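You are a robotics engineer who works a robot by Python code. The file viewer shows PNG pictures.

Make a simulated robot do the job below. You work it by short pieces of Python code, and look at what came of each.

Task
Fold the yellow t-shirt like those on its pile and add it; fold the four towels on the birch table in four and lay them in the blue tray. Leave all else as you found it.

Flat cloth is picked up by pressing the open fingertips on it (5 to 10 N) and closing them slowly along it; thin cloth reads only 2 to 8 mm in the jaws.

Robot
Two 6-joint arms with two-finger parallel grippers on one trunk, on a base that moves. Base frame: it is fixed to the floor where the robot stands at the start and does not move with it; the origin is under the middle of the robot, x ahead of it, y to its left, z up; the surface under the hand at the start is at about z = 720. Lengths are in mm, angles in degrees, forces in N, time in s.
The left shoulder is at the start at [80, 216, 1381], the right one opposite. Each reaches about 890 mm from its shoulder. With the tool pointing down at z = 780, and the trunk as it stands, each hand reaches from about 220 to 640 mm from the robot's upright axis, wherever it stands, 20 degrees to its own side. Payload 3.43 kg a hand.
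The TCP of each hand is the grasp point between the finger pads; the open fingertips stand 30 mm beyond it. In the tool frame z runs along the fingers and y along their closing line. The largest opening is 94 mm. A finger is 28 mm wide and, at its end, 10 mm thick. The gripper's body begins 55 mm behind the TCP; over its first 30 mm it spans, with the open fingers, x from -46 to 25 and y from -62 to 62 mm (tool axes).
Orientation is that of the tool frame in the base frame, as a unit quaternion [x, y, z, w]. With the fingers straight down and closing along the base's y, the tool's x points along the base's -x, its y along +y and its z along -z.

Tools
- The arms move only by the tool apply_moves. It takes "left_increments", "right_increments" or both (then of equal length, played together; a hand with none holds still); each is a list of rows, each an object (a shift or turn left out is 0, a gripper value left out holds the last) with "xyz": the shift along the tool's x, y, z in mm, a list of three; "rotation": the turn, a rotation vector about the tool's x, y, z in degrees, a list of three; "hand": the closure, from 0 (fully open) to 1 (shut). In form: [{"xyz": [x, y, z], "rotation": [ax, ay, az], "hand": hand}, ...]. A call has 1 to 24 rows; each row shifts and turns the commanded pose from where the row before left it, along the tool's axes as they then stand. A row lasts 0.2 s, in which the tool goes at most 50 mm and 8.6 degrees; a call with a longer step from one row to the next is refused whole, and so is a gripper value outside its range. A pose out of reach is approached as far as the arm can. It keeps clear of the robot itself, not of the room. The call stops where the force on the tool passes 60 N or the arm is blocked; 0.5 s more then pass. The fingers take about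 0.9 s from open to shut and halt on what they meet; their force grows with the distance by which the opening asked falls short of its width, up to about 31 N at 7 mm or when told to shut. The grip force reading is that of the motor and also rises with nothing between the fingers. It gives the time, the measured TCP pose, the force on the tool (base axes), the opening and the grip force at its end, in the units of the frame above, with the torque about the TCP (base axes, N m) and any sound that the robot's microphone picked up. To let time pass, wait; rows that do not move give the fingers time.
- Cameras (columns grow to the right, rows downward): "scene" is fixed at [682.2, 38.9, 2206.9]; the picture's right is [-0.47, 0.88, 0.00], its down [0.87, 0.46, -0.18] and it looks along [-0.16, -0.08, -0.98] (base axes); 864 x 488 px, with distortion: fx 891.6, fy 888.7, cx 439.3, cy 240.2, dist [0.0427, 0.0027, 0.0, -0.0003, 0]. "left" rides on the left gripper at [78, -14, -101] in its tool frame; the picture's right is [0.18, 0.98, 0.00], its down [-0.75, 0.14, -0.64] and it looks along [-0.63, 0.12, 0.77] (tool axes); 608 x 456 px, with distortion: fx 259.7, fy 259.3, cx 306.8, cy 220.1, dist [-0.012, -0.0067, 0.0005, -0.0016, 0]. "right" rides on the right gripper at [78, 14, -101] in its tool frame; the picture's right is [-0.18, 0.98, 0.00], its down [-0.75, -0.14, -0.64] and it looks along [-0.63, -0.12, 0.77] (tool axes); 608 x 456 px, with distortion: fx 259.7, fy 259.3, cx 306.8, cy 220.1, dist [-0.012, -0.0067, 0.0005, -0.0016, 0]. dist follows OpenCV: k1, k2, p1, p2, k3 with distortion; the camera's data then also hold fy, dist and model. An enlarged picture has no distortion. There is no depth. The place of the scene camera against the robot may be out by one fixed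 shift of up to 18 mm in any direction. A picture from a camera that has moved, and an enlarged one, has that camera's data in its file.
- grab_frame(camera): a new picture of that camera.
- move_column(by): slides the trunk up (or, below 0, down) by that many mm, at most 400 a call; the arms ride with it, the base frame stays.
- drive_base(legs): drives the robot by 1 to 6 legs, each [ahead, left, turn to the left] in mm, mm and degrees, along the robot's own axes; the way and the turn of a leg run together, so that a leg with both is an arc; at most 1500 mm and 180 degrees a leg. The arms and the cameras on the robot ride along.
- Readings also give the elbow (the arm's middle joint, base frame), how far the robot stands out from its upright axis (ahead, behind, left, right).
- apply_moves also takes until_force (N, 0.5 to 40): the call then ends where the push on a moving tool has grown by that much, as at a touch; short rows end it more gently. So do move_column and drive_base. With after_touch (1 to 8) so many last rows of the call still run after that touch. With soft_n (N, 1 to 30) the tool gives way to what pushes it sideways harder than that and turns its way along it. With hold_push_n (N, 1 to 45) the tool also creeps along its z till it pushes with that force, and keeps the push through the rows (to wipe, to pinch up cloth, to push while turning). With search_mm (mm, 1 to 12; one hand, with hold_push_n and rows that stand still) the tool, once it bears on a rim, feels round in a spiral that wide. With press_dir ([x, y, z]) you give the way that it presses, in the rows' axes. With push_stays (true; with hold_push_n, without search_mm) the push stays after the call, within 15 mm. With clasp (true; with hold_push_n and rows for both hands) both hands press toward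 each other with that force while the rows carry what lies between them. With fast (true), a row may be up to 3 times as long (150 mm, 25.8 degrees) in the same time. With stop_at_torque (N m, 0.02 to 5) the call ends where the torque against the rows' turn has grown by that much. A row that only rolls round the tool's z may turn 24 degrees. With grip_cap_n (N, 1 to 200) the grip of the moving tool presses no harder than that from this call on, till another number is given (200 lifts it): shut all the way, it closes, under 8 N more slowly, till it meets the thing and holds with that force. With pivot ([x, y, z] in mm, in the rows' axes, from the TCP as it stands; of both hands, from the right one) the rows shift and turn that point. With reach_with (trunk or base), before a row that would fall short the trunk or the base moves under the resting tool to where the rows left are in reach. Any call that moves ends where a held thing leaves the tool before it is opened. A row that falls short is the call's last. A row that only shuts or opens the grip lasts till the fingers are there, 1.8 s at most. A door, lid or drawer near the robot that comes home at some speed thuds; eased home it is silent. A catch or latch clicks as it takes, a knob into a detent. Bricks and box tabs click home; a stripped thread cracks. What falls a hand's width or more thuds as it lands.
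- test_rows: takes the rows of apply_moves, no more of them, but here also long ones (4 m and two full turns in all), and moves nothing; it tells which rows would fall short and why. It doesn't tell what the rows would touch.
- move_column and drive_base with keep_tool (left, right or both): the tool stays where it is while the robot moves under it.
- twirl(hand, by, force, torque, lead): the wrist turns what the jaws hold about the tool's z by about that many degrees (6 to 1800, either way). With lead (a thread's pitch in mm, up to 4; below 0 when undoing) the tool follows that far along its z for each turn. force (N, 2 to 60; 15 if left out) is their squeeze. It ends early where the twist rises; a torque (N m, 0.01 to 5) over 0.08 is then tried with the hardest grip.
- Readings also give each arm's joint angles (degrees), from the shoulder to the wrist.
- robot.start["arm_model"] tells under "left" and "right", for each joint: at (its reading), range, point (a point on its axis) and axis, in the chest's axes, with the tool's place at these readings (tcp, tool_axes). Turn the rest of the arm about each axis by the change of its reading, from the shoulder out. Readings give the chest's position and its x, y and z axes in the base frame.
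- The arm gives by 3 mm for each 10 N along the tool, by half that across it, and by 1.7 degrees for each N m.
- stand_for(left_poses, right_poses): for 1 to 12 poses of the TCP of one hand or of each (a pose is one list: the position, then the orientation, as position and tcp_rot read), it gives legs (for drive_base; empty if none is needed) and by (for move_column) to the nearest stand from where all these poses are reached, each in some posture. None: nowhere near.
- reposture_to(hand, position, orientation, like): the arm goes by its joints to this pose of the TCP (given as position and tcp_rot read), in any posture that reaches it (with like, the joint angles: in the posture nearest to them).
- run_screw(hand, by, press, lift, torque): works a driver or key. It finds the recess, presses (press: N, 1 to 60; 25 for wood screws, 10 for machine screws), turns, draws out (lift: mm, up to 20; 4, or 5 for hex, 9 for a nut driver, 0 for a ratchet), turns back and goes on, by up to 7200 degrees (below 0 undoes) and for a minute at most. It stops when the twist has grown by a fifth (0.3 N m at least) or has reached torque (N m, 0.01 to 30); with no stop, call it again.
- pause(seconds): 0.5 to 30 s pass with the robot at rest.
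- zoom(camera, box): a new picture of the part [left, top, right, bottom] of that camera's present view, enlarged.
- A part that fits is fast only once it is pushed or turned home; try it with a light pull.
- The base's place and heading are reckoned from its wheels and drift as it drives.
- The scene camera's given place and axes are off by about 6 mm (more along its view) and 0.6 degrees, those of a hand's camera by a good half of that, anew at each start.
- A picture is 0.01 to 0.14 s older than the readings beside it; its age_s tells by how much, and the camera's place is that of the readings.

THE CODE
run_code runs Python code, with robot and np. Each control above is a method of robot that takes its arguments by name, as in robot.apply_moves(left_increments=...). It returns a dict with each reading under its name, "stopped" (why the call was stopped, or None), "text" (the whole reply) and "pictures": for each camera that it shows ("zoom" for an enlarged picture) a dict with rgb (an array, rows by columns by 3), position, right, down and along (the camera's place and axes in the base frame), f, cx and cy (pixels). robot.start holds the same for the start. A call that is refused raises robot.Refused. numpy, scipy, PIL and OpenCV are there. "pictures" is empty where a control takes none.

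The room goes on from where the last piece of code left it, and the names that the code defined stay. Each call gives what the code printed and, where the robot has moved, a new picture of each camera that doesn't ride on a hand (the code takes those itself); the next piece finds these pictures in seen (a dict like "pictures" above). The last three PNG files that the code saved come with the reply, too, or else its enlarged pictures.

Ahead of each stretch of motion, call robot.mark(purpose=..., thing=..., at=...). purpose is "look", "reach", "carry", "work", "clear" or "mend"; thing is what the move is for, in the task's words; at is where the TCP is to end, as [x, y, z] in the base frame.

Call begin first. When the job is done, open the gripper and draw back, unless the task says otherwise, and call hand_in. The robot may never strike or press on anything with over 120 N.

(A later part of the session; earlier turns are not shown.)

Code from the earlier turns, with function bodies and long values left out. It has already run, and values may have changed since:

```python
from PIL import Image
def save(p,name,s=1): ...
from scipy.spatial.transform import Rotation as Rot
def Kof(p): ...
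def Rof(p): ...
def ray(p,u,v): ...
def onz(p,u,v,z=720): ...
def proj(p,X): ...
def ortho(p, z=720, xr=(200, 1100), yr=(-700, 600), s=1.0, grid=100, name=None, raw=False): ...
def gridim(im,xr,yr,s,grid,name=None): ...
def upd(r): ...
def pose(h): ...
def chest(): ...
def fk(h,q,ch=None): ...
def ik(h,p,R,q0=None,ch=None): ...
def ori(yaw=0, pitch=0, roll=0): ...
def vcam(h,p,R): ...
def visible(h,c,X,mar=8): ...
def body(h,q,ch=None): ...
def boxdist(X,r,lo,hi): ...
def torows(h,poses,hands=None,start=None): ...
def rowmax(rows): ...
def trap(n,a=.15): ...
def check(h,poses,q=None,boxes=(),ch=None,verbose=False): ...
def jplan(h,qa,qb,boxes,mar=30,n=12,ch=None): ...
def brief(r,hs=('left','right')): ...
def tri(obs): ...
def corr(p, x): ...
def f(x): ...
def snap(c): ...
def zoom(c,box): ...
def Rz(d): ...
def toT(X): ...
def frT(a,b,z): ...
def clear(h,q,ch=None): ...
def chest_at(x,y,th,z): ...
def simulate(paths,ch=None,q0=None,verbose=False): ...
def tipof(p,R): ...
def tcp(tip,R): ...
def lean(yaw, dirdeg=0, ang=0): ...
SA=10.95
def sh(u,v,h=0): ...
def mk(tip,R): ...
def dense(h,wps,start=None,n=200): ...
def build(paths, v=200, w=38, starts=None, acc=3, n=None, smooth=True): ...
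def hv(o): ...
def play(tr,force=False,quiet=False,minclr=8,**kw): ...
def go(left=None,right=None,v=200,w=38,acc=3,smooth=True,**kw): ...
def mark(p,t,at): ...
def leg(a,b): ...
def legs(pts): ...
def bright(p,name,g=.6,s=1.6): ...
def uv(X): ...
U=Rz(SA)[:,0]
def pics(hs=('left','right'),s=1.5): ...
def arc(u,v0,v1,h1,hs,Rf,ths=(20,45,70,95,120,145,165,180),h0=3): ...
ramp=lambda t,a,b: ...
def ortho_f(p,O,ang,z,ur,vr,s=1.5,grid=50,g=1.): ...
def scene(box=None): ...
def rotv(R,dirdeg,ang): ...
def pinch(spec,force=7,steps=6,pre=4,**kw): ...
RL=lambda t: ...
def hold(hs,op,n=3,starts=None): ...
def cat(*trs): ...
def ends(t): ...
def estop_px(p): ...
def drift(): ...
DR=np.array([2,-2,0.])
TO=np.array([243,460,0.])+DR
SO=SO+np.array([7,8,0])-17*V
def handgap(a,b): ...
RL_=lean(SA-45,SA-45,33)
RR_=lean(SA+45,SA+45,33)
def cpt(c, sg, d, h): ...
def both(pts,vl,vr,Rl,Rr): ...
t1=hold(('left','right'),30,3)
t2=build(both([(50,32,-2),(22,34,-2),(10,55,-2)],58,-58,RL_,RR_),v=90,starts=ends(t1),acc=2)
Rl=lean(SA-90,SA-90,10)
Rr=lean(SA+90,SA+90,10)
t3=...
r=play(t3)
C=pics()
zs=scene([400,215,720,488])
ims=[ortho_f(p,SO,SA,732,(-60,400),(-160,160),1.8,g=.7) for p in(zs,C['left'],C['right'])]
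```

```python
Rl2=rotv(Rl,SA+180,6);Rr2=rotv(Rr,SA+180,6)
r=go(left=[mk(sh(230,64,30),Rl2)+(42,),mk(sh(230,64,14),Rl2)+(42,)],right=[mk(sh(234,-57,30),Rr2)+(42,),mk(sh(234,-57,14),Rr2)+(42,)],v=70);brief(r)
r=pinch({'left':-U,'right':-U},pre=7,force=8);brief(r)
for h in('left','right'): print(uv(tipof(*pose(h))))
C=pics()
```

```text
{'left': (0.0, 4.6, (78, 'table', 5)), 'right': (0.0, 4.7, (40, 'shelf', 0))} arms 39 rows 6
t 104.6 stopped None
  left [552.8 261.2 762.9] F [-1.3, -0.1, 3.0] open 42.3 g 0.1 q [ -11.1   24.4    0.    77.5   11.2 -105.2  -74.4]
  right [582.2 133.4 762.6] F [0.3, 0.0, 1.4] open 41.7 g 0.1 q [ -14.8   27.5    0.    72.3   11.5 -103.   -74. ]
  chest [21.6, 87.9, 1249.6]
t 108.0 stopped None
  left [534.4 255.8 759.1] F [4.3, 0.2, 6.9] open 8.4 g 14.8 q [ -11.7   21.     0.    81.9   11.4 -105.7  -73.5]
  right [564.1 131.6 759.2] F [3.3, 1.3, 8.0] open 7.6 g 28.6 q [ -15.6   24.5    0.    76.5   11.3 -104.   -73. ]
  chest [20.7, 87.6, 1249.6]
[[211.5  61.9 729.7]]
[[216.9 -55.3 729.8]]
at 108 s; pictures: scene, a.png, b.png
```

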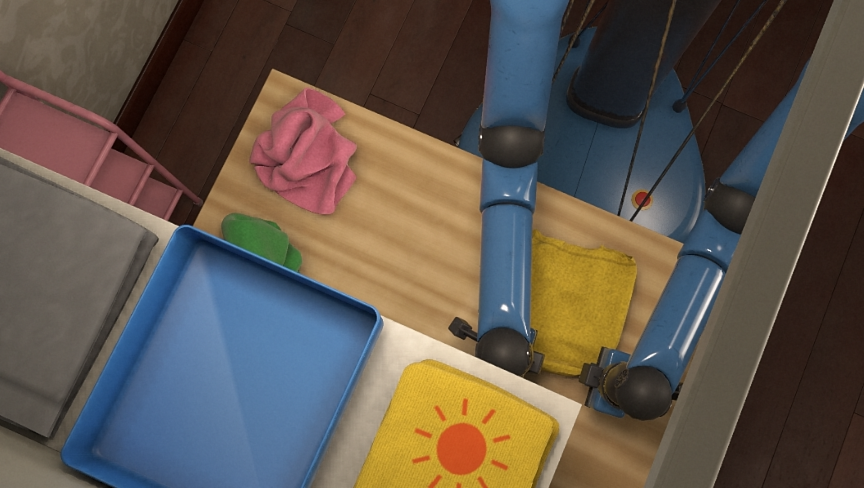

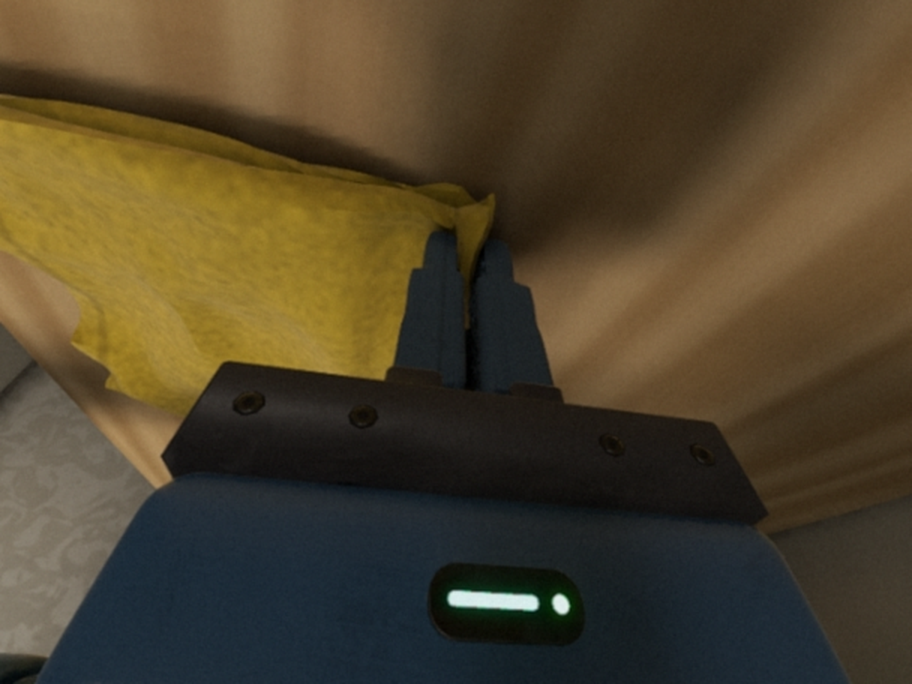

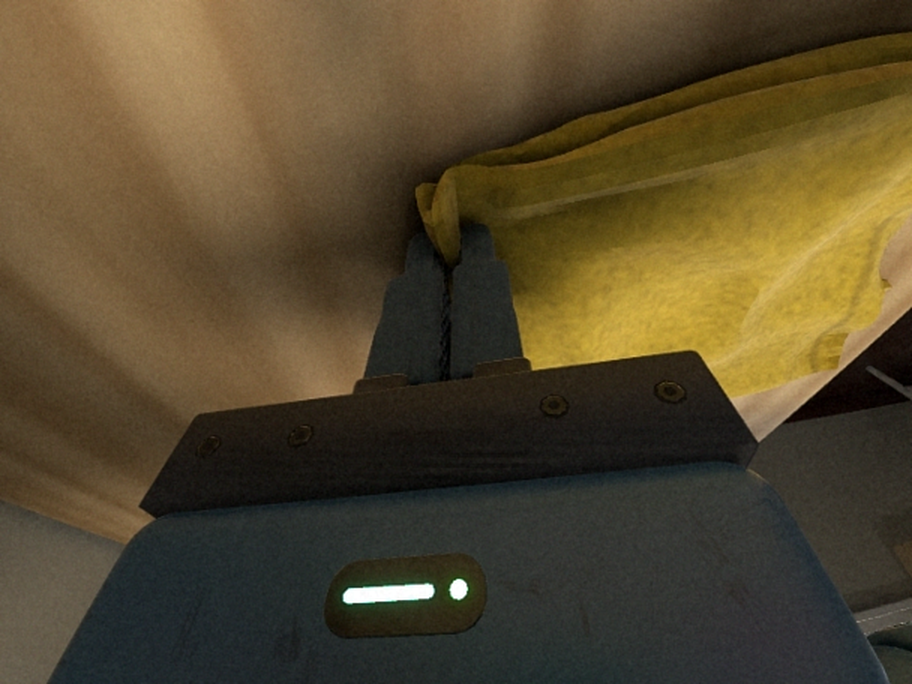

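```python
def grab_frame_of(hs,yaw):
    tips=[tipof(*pose(h)) for h in hs];G=np.mean(tips,0);RG=Rz(yaw)
    return {h:(RG.T@(t-G),RG.T@pose(h)[1]) for h,t in zip(hs,tips)},G
def gposes(rel,pts):
    # pts: (tip middle, yaw, forward pitch added since the grasp)
    out={h:[] for h in rel}
    for X,yaw,pit in pts:
        RG=Rz(yaw)@Rot.from_euler('y',-pit,degrees=True).as_matrix()
        for h,(d,R) in rel.items(): out[h].append(mk(np.array(X)+RG@d,RG@R))
    return out
REL,G0=grab_frame_of(('left','right'),SA+1.8);print(REL['left'][0])
PO=np.array([644,96,0.])+DR;PA=5.4
def pl_(s,h,v=0): return PO+Rz(PA)@np.array([s,v,1137+h])
print(toT(pl_(0,0)),toT(pl_(243,0)))
mark('carry','yellow t-shirt',pl_(36,30))
t1=build(gposes(REL,[(sh(212,3,40),SA+1.8,6),(sh(200,0,85),SA+1.8,20)]),v=110)
ch=(chest()[0]+[0,0,258],chest()[1])
st={h:(t1[h][-1][0]+[0,0,258],t1[h][-1][1]) for h in t1}
t2=build(gposes(REL,[(pl_(-125,110,60),10,50),(pl_(-105,255,20),7,70),(pl_(20,275),PA,70),(pl_(170,262),PA,68),(pl_(235,245),PA,66)]),v=150,starts=st,acc=4)
print(simulate(t1)[:2]);q1=simulate(t1)[2]
print(simulate(t2,ch,q1)[:2])
print([simulate({h:[(t1[h][-1][0]+[0,0,dz],t1[h][-1][1])] for h in t1},(chest()[0]+[0,0,dz],chest()[1]),q1)[0]['right']['clr'] for dz in(50,100,150,200,258)])
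```

```text
[-0.8 58.7 -0. ]
[[ 370.  -395.4 1137. ]] [[ 613.  -392.3 1137. ]]
({'left': {'err': np.float64(0.0), 'dq': np.float64(7.8), 'clr': (82, 'table', 0)}, 'right': {'err': np.float64(0.0), 'dq': np.float64(8.3), 'clr': (56, 'shelf', 2)}}, 35)
({'left': {'err': np.float64(0.0), 'dq': np.float64(8.3), 'clr': (19, 'wall', 25)}, 'right': {'err': np.float64(32.7), 'dq': np.float64(7.3), 'clr': (16, 'wall', 25)}}, 34)
[(68, 'shelf', 0), (51, 'shelf', 0), (21, 'shelf', 0), (13, 'shelf', 0), (35, 'shelf', 0)]
at 108 s; pictures: none, as the robot has not moved
```

```python
t1=build(gposes(REL,[(sh(210,3,40),SA+1.8,8),(sh(188,0,85),SA+1.8,24)]),v=110)
st={h:(t1[h][-1][0]+[0,0,258],t1[h][-1][1]) for h in t1}
t2=build(gposes(REL,[(pl_(-120,90,60),10,62),(pl_(-90,255,20),7,78),(pl_(20,275),PA,74),(pl_(170,262),PA,68),(pl_(232,245),PA,66)]),v=150,starts=st,acc=4)
print(simulate(t1)[:2]);q1=simulate(t1)[2]
print([simulate({h:[(t1[h][-1][0]+[0,0,dz],t1[h][-1][1])] for h in t1},(chest()[0]+[0,0,dz],chest()[1]),q1)[0]['right']['clr'] for dz in(50,100,150,200,230,258)])
print(simulate({'right':t2['right']},ch,q1,verbose=True)[:1]);print(simulate(t2,ch,q1)[:2])
```

```text
({'left': {'err': np.float64(0.0), 'dq': np.float64(8.6), 'clr': (83, 'table', 0)}, 'right': {'err': np.float64(0.0), 'dq': np.float64(9.2), 'clr': (64, 'shelf', 1)}}, 35)
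[(93, 'shelf', 0), (65, 'shelf', 0), (40, 'shelf', 0), (31, 'shelf', 0), (41, 'shelf', 0), (46, 'shelf', 0)]
right 0 [ 525.9  118.8 1097.5] [-19.2   8.    0.  113.2   4.3 -99.3 -72.5] 0.0 shelf 45
right 1 [ 523.6  114.6 1111. ] [-19.3   6.5   0.  116.9   3.3 -98.5 -72.8] 0.0 shelf 46
right 2 [ 520.3  108.2 1131.9] [-19.6   4.5   0.  122.2   1.6 -97.  -73.2] 0.0 shelf 50
right 3 [ 516.4   99.8 1159.8] [-19.9   2.    0.  128.5  -0.6 -94.2 -74. ] 0.0 shelf 67
right 4 [ 513.1   91.2 1188.7] [-20.1  -0.5   0.  134.2  -2.8 -90.6 -74.8] 0.0 pile 93
right 5 [ 510.3   82.9 1217. ] [-20.4  -2.8   0.  139.   -4.9 -86.2 -75.6] 0.0 pile 113
right 6 [ 508.    75.1 1245. ] [-20.5  -4.7   0.  143.   -6.8 -81.4 -76.3] 0.0 pile 134
right 7 [ 508.5   67.4 1277.9] [-19.7  -2.4   0.  146.5  -7.1 -84.4 -77.7] 0.0 pile 152
right 8 [ 511.3   59.5 1314.1] [-19.    2.5   0.  147.   -8.1 -87.2 -78.9] 14.4 tray 157
right 9 [ 516.2   51.9 1349. ] [-18.1   8.4   0.  147.   -8.7 -90.9 -80.4] 26.2 tray 167
right 10 [ 522.8   45.3 1378.4] [-16.8  13.5   0.  147.   -8.6 -93.7 -81.9] 31.9 tray 182
right 11 [ 531.    40.1 1397.8] [-15.4  15.9   0.  147.   -8.  -92.9 -82.9] 32.0 tray 194
right 12 [ 544.    36.5 1407.1] [-13.3  17.8   0.  147.   -5.9 -94.  -83.6] 23.5 tray 199
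right 13 [ 570.7   33.3 1414.9] [-10.1  20.    0.  147.   -2.5 -95.9 -84.2] 0.5 tray 203
right 14 [ 604.9   30.8 1420.6] [ -7.7  24.1   0.  141.1  -0.5 -95.2 -84.4] 0.0 tray 204
right 15 [ 638.7   29.7 1423.5] [ -6.   27.8   0.  134.8   0.7 -93.5 -84.6] 0.0 tray 201
right 16 [ 668.7   30.4 1423.6] [ -4.8  30.8   0.  128.8   1.8 -91.7 -84.8] 0.0 tray 191
right 17 [ 699.    32.8 1422.5] [ -4.   33.8   0.  122.4   2.6 -89.5 -85. ] 0.0 tray 177
right 18 [ 729.5   36.2 1420.4] [ -3.5  36.9   0.  115.6   3.2 -87.  -85.2] 0.0 wall 149
right 19 [ 759.9   40.  1417.5] [ -3.1  40.    0.  108.5   3.6 -84.2 -85.5] 0.0 wall 118
right 20 [ 790.1   43.4 1414.1] [ -2.7  43.3   0.  101.    4.1 -81.2 -85.8] 0.0 wall 88
right 21 [ 818.2   46.1 1409. ] [ -2.3  46.4   0.   93.6   4.5 -77.8 -86.2] 0.0 wall 59
right 22 [ 838.7   48.1 1403.3] [ -2.   48.6   0.   87.8   4.8 -74.9 -86.6] 0.0 wall 39
right 23 [ 851.8   49.3 1399.2] [ -1.9  50.1   0.   83.9   5.  -72.9 -86.8] 0.0 wall 25
right 24 [ 857.7   49.8 1397.3] [ -1.8  50.8   0.   82.1   5.1 -72.  -86.9] 0.0 wall 19
({'right': {'err': np.float64(32.0), 'dq': np.float64(7.5), 'clr': (19, 'wall', 24)}},)
({'left': {'err': np.float64(0.0), 'dq': np.float64(8.3), 'clr': (22, 'wall', 24)}, 'right': {'err': np.float64(32.0), 'dq': np.float64(7.5), 'clr': (19, 'wall', 24)}}, 29)
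at 108 s; pictures: none, as the robot has not moved
```

```python
ok=None
for pit,s1 in((66,-70),(64,-65),(62,-60),(66,-55)):
    t2=build(gposes(REL,[(pl_(-110,70,60),10,52),(pl_(-82,180,35),8,pit-2),(pl_(s1+15,245,15),7,pit),(pl_(40,268),PA,66),(pl_(170,260),PA,66),(pl_(232,245),PA,66)]),v=150,starts=st,acc=4)
    rep,aa,_=simulate(t2,ch,q1);print(pit,s1,rep,aa)
    if max(x['err'] for x in rep.values())<1 and ok is None: ok=(pit,s1)
if ok:
    pit,s1=ok
    r=play(t1);brief(r)
    r=upd(robot.move_column(by=258));brief(r)
    C=pics()
```

```text
66 -70 {'left': {'err': np.float64(0.0), 'dq': np.float64(7.9), 'clr': (22, 'wall', 23)}, 'right': {'err': np.float64(0.0), 'dq': np.float64(7.1), 'clr': (19, 'wall', 23)}} 35
64 -65 {'left': {'err': np.float64(0.0), 'dq': np.float64(7.9), 'clr': (22, 'wall', 23)}, 'right': {'err': np.float64(0.0), 'dq': np.float64(7.1), 'clr': (19, 'wall', 23)}} 35
62 -60 {'left': {'err': np.float64(0.0), 'dq': np.float64(7.9), 'clr': (22, 'wall', 23)}, 'right': {'err': np.float64(0.0), 'dq': np.float64(7.0), 'clr': (19, 'wall', 23)}} 35
66 -55 {'left': {'err': np.float64(0.0), 'dq': np.float64(7.9), 'clr': (22, 'wall', 23)}, 'right': {'err': np.float64(0.0), 'dq': np.float64(7.0), 'clr': (19, 'wall', 23)}} 35
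{'left': (0.0, 8.6, (83, 'table', 0)), 'right': (0.0, 9.2, (64, 'shelf', 1))} arms 35 rows 6
t 109.7 stopped None
  left [497.3 245.3 830.4] F [0.9, -0.3, 0.9] open 7.6 g 12.4 q [ -17.1    6.1    0.   114.5    3.  -100.5  -71.8]
  right [525.6 119.8 829.8] F [-0.3, 0.6, -0.2] open 7.0 g 26.1 q [-19.    8.1   0.  111.6   4.9 -99.4 -72.4]
  chest [21.6, 88.0, 1249.6]
t 113.4 stopped None
  left [ 498.   245.2 1087.2] F [0.3, -0.9, -0.2] open 7.6 g 12.8 q [ -17.1    6.1    0.   114.2    3.  -100.3  -71.8]
  right [ 526.2  120.1 1086.6] F [-0.9, 0.3, -2.0] open 7.0 g 26.0 q [-19.1   8.1   0.  111.3   4.9 -99.1 -72.4]
  chest [22.1, 88.0, 1508.2]
at 114 s; pictures: scene, a.png, b.png
```

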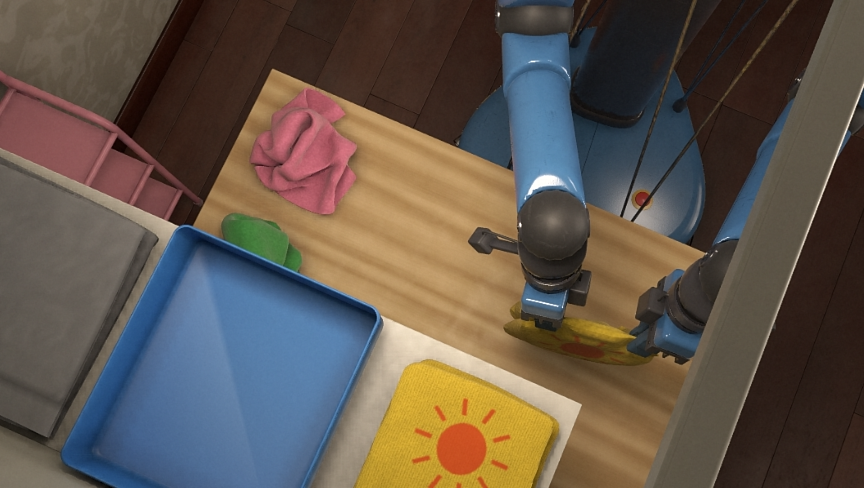

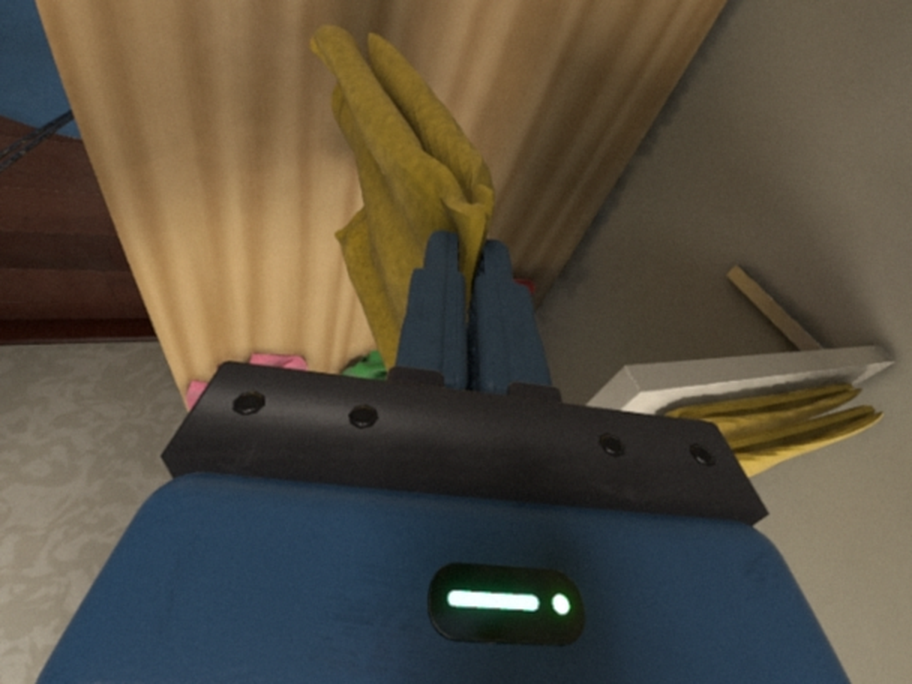

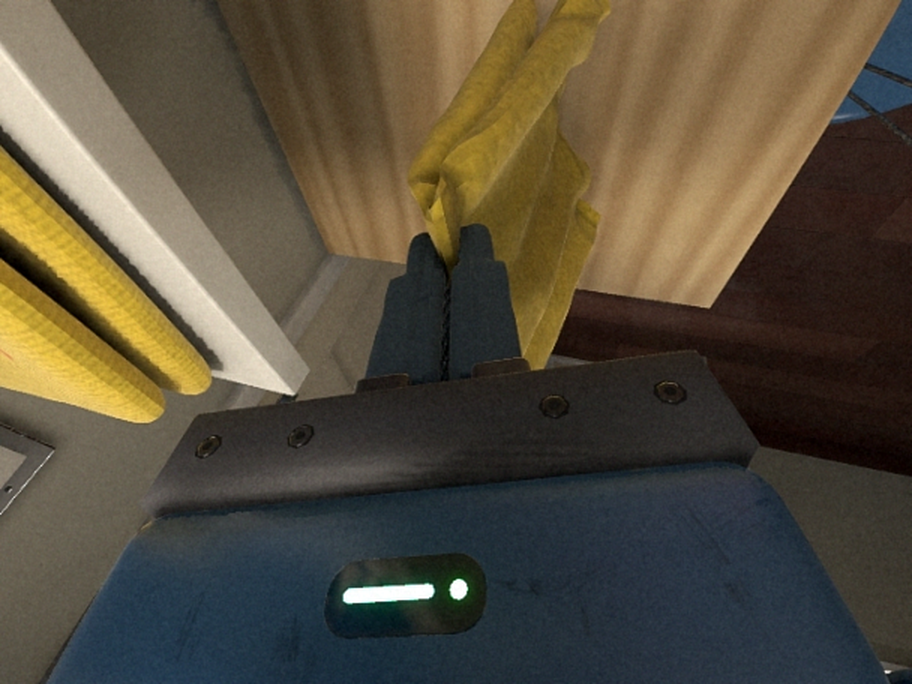

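```python
t2=build(gposes(REL,[(pl_(-110,70,60),10,52),(pl_(-84,180,35),8,62),(pl_(-52,248,15),7,64),(pl_(40,268),PA,66),(pl_(170,260),PA,66),(pl_(226,245),PA,66)]),v=150,acc=4)
r=play(t2);brief(r)
C=pics()
```

```text
{'left': (0.0, 7.7, (28, 'wall', 23)), 'right': (0.0, 7.0, (25, 'wall', 23))} arms 35 rows 24
t 119.5 stopped None
  left [ 837.8  176.5 1397.2] F [0.3, 1.0, 3.6] open 7.3 g 11.6 q [-20.7  57.4   0.   67.9  -5.1 -64.6 -81.3]
  right [ 851.2   49.3 1398.6] F [-1.1, -0.8, 0.8] open 6.7 g 25.2 q [ -1.9  49.7   0.   84.6   5.  -73.3 -86.8]
  chest [22.2, 87.9, 1508.2]
at 120 s; pictures: scene, a.png, b.png
```

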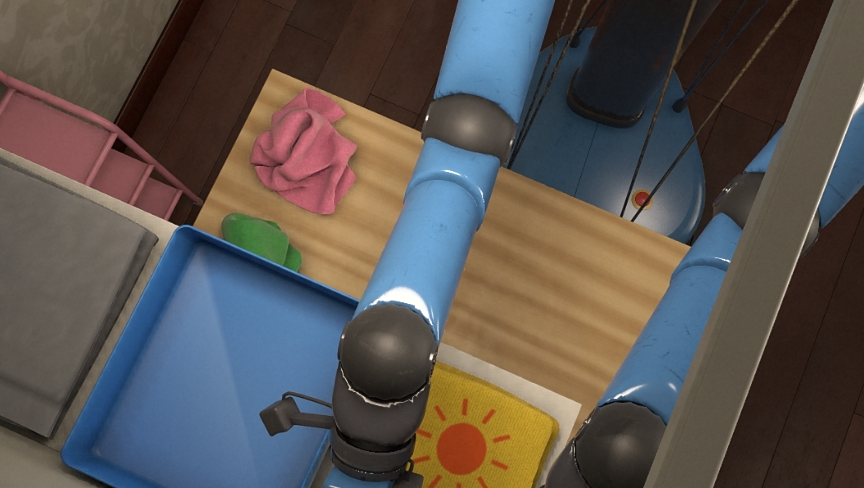

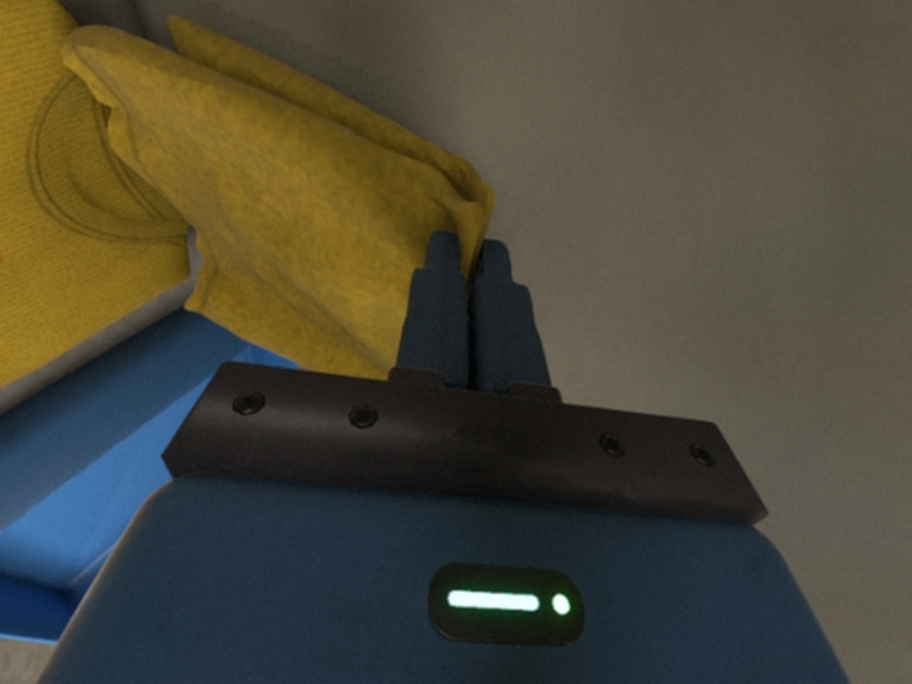

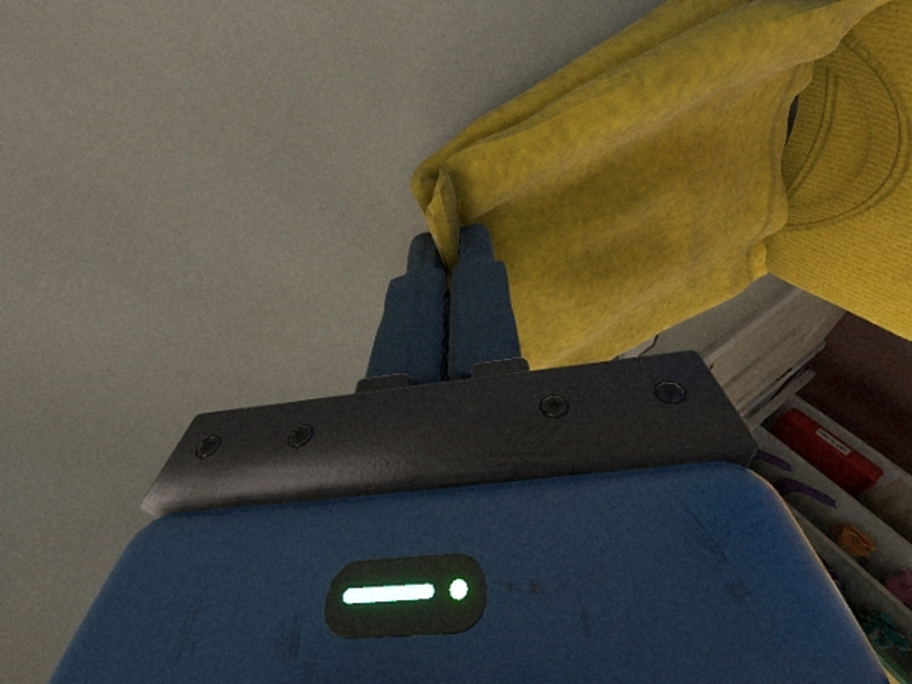

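```python
def top(X): return (np.atleast_2d(X)-PO)@Rz(PA)-[0,0,1137]
for n,a,b in[('hemL',(65,55),(765,272)),('neck',(29,145),(906,135)),('colR',(186,237),(848,40))]:
    X,e=tri([(C['left'],a[0]/1.5,a[1]/1.5),(C['right'],b[0]/1.5,b[1]/1.5)]);print(n,top(X),e)
ims=[ortho_f(p,PO,PA,1134,(50,320),(-160,160),2,g=.7) for p in(C['left'],C['right'])]
Image.fromarray(np.hstack(ims)).save('c.png')
```

```text
hemL [[207.8  77.7  28.3]] [4.3, 4.3]
neck [[196.6   6.6 -60.1]] [3.2, 3.2]
colR [[233.  -58.7   0.8]] [7.4, 7.4]
at 120 s; pictures: c.png
```

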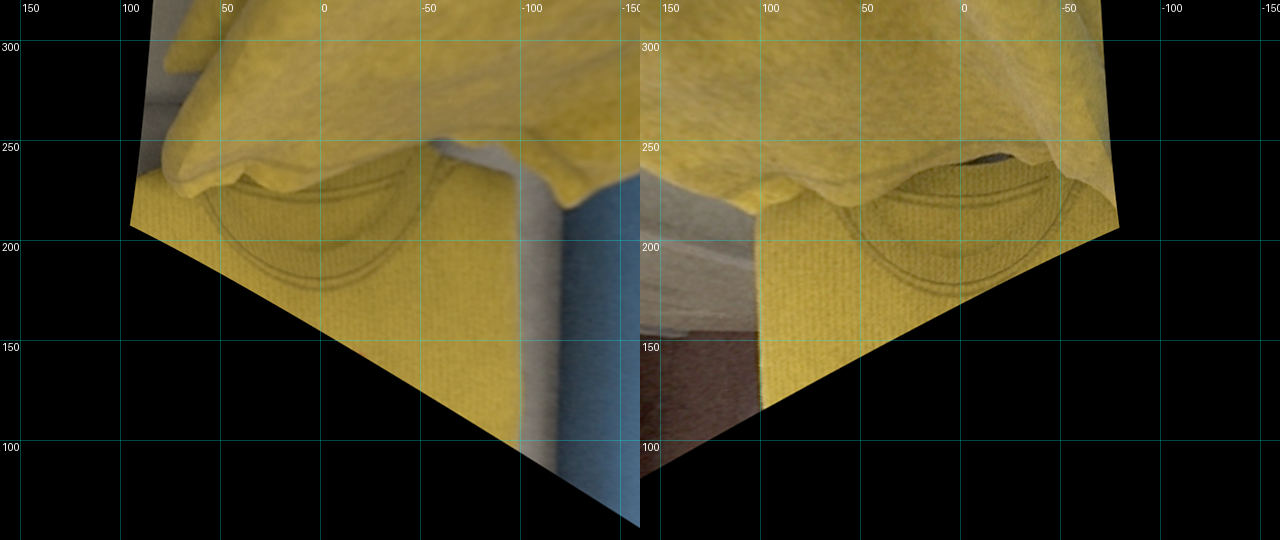

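```python
t=build(gposes(REL,[(pl_(224,224),PA,66),(pl_(202,200),PA,66),(pl_(168,168),PA,66),(pl_(120,120),PA,67),(pl_(76,68),PA,68),(pl_(50,34),PA,70),(pl_(42,21),PA,70)]),v=100,acc=3)
r=play(t,minclr=0);brief(r)
C=pics()
zs=scene([330,330,610,488])
ims=[ortho_f(p,PO,PA,1150,(-60,300),(-150,150),2,g=.7) for p in(zs,C['left'],C['right'])]
Image.fromarray(np.hstack(ims)).save('c.png')
```

```text
{'left': (0.0, 5.0, (-8, 'pile', 16)), 'right': (0.0, 4.1, (-8, 'pile', 16))} arms 35 rows 17
Traceback (most recent call last):
  File "code48", line 3, in <module>
    r=play(t,minclr=0);brief(r)
  File "code16", line 36, in play
    if not force and (any(r['err']>4 or r['clr'][0]<minclr or r['dq']>22 for r in rep.values()) or aa<5): raise Exception('path check failed %s %s'%(rep,aa))
                                                                                                          ^^^^^^^^^^^^^^^^^^^^^^^^^^^^^^^^^^^^^^^^^^^^^^^^^^^
Exception: path check failed {'left': {'err': np.float64(0.0), 'dq': np.float64(5.0), 'clr': (-8, 'pile', 16)}, 'right': {'err': np.float64(0.0), 'dq': np.float64(4.1), 'clr': (-8, 'pile', 16)}} 35
at 120 s; pictures: none, as the robot has not moved
```

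```python
r=play(t,minclr=-10);brief(r)
C=pics()
zs=scene([330,330,610,488])
ims=[ortho_f(p,PO,PA,1150,(-60,300),(-150,150),2,g=.7) for p in(zs,C['left'],C['right'])]
Image.fromarray(np.hstack(ims)).save('c.png')
```

```text
{'left': (0.0, 5.0, (-8, 'pile', 16)), 'right': (0.0, 4.1, (-8, 'pile', 16))} arms 35 rows 17
t 124.5 stopped None
  left [ 655.3  159.3 1169.7] F [2.3, 1.4, 2.9] open 7.3 g 11.7 q [-28.   13.7   0.   99.8 -15.1 -50.4 -71.5]
  right [ 666.5   31.5 1172.8] F [0.8, -0.7, 1.1] open 6.7 g 25.3 q [ -4.9   4.3   0.  112.6   2.7 -52.1 -85.9]
  chest [21.9, 87.9, 1508.2]
at 125 s; pictures: scene, a.png, b.png, c.png
```

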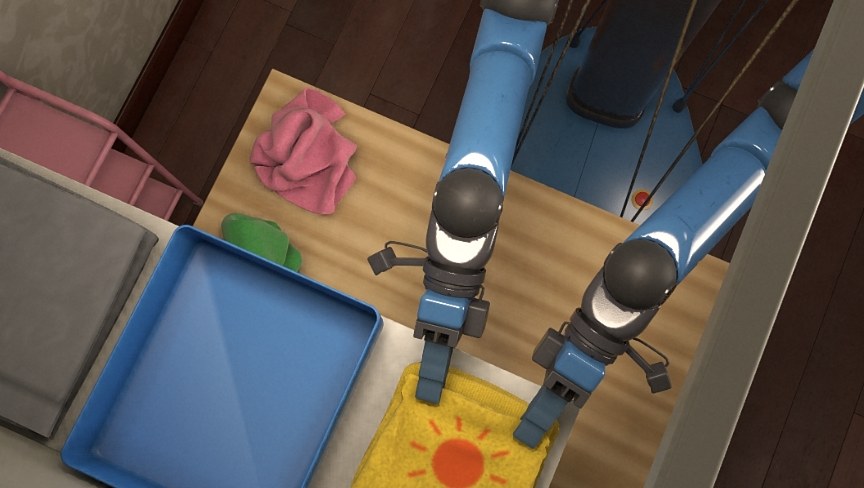

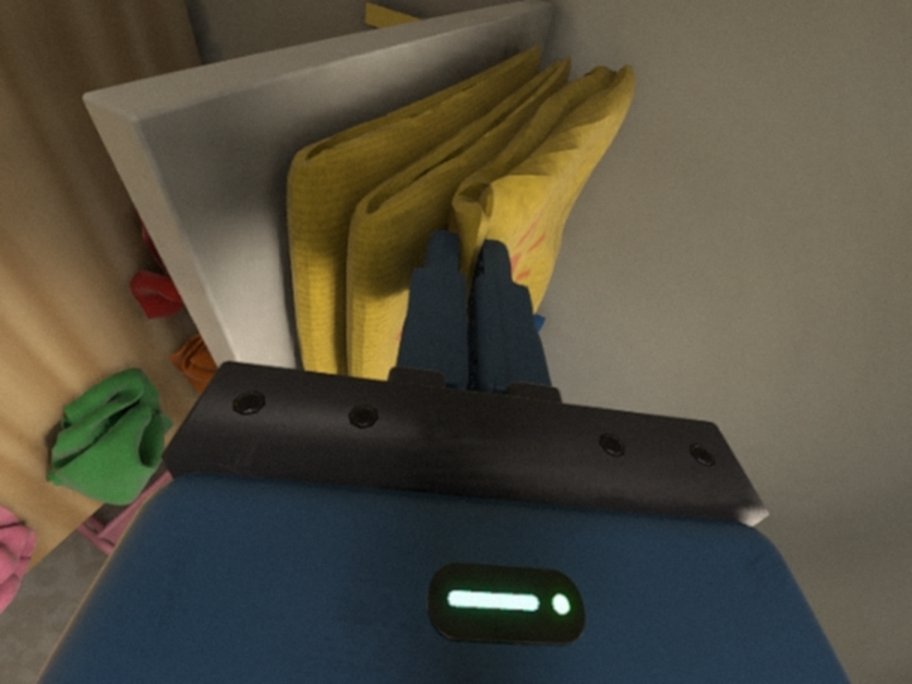

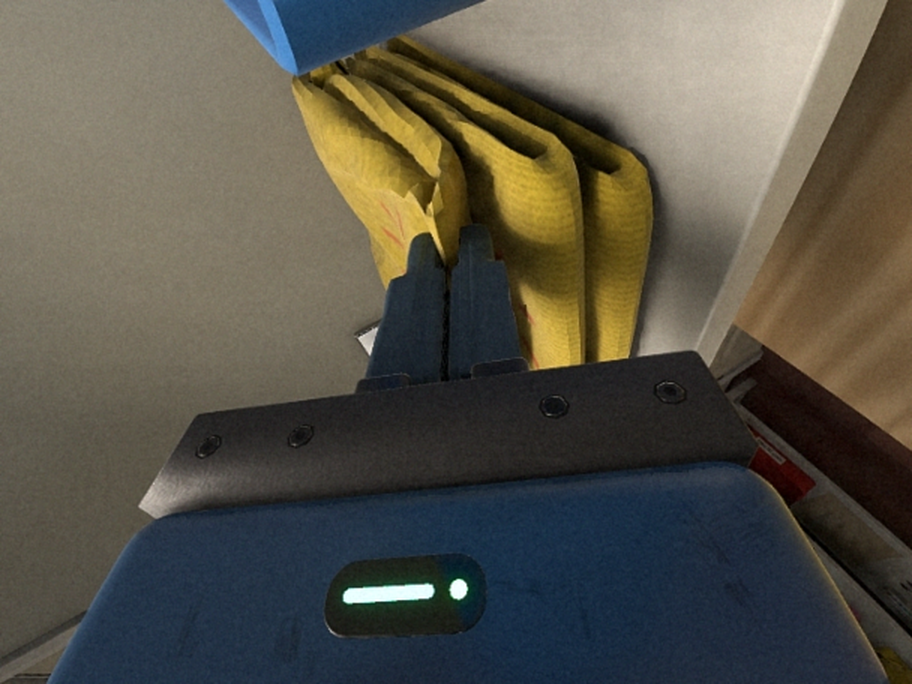

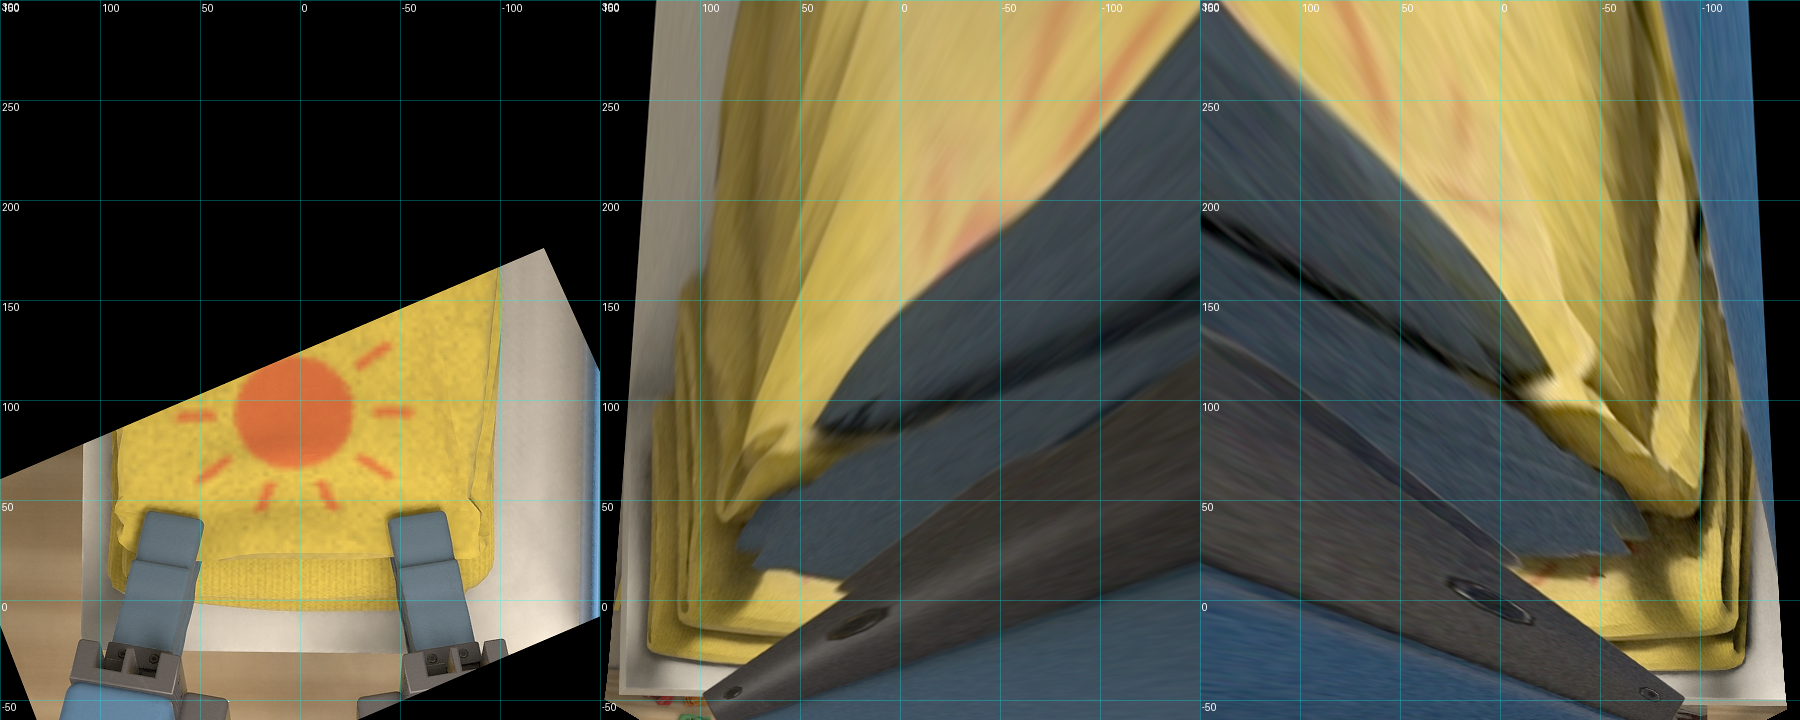

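```python
t1=build(gposes(REL,[(pl_(27,21),PA,72)]),v=50,acc=1)
t2={h:[(t1[h][-1][0]+[0,0,dz],t1[h][-1][1],o) for dz,o in((1,13),(3,20),(5,20),(5,20))] for h in t1}
r=play(cat(t1,t2),minclr=-12)
mark('clear','yellow t-shirt',pl_(-70,60))
t3=build(gposes(REL,[(pl_(-10,29),PA,72),(pl_(-45,36),PA,68),(pl_(-75,50),PA,56)]),v=90,acc=2)
r=play(t3,minclr=-12);brief(r)
C=pics()
zs=scene([330,330,610,488]);save(zs,'c.png',1.5)
```

```text
{'left': (0.0, 1.1, (-8, 'pile', 0)), 'right': (0.0, 1.3, (-8, 'pile', 0))} arms 35 rows 7
{'left': (0.0, 9.1, (-6, 'pile', 0)), 'right': (0.0, 10.1, (-5, 'pile', 0))} arms 35 rows 8
t 137.7 stopped None
  left [ 541.6  148.3 1205.1] F [0.8, 1.8, 3.1] open 20.2 g 0.1 q [-33.9   7.7   0.  123.2 -13.3 -81.2 -70.5]
  right [ 556.2   21.4 1205.6] F [-0.1, -1.5, 1.3] open 19.9 g 0.0 q [ -7.5  -2.3   0.  135.1   1.2 -81.2 -81.3]
  chest [21.6, 87.8, 1508.2]
at 138 s; pictures: scene, a.png, b.png, c.png
```

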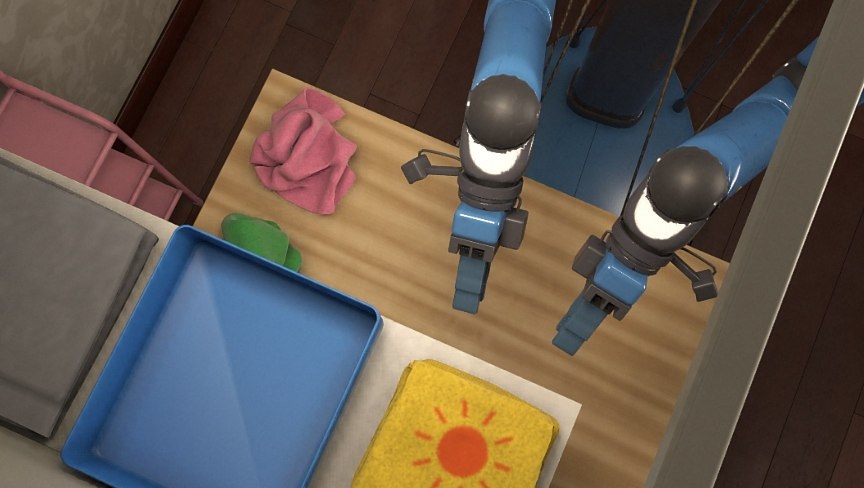

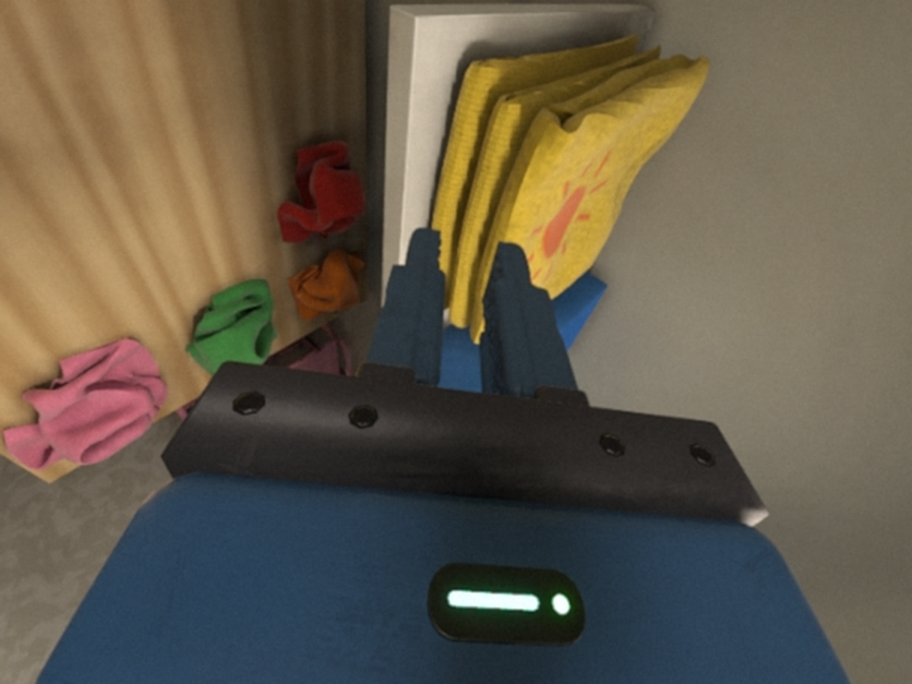

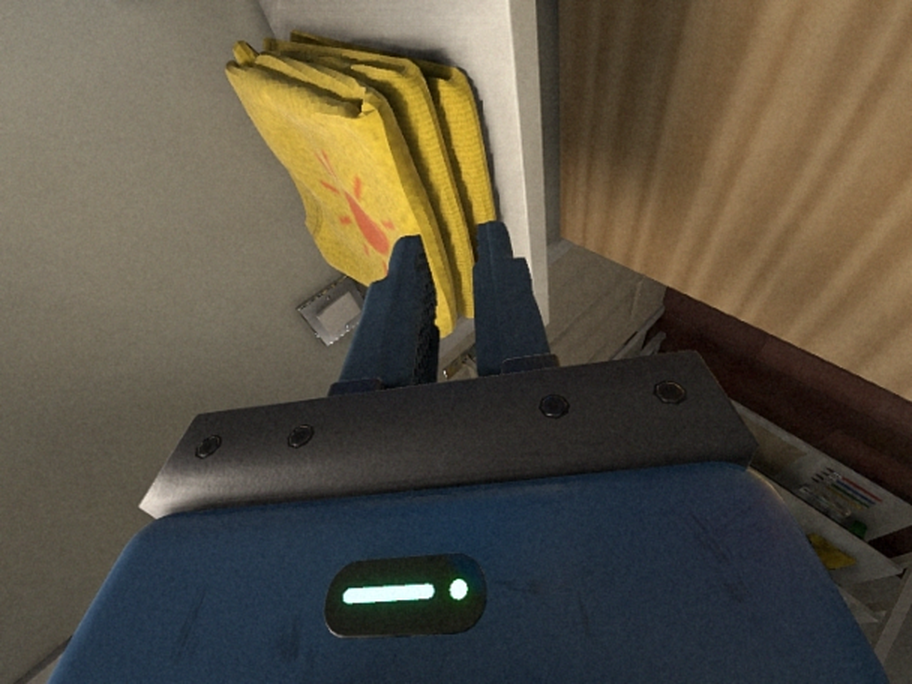

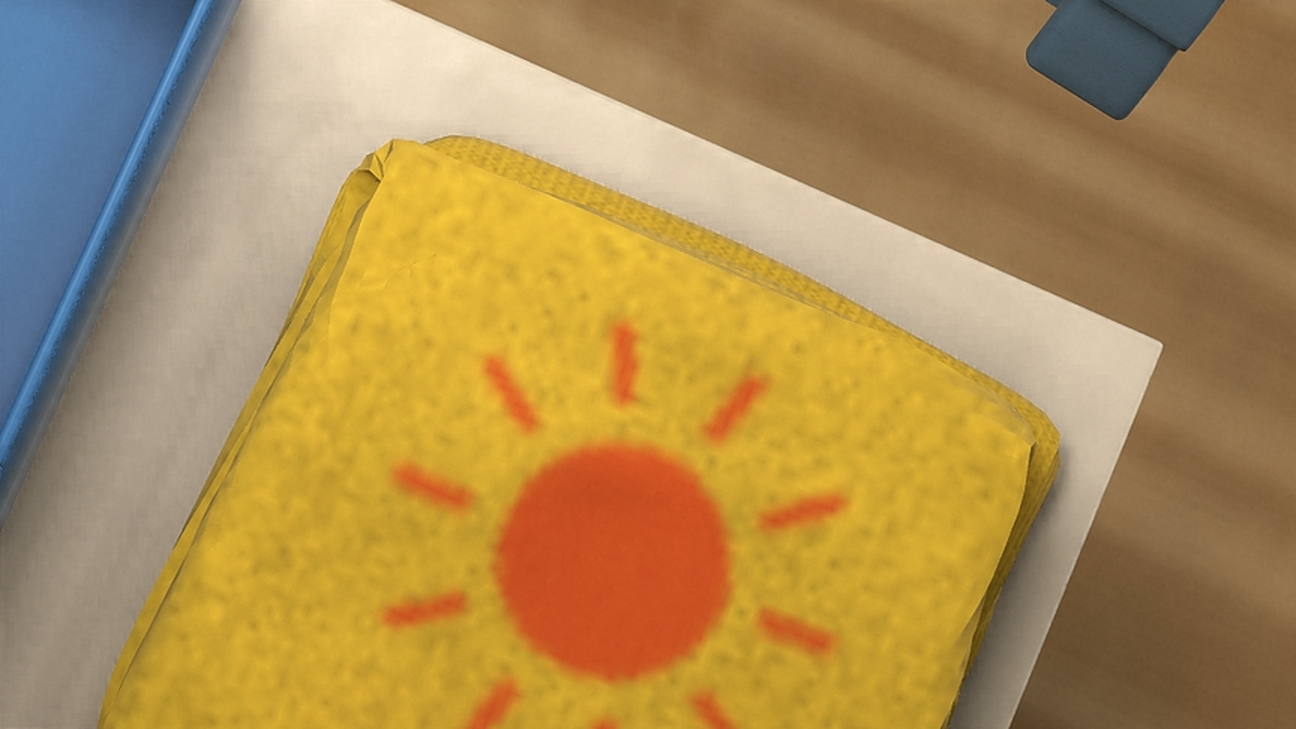

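```python
z=zoom('left',[170,80,260,225]);bright(z,'a.png',.6,2)
z=zoom('left',[0,175,200,325]);bright(z,'b.png',.8,2)
zs=scene([225,75,385,225]);
Image.fromarray(ortho_f(zs,TO,4.67,735,(-20,240),(-940,-660),4,g=.9)).save('c.png')
```

```text
at 138 s; pictures: a.png, b.png, c.png
```

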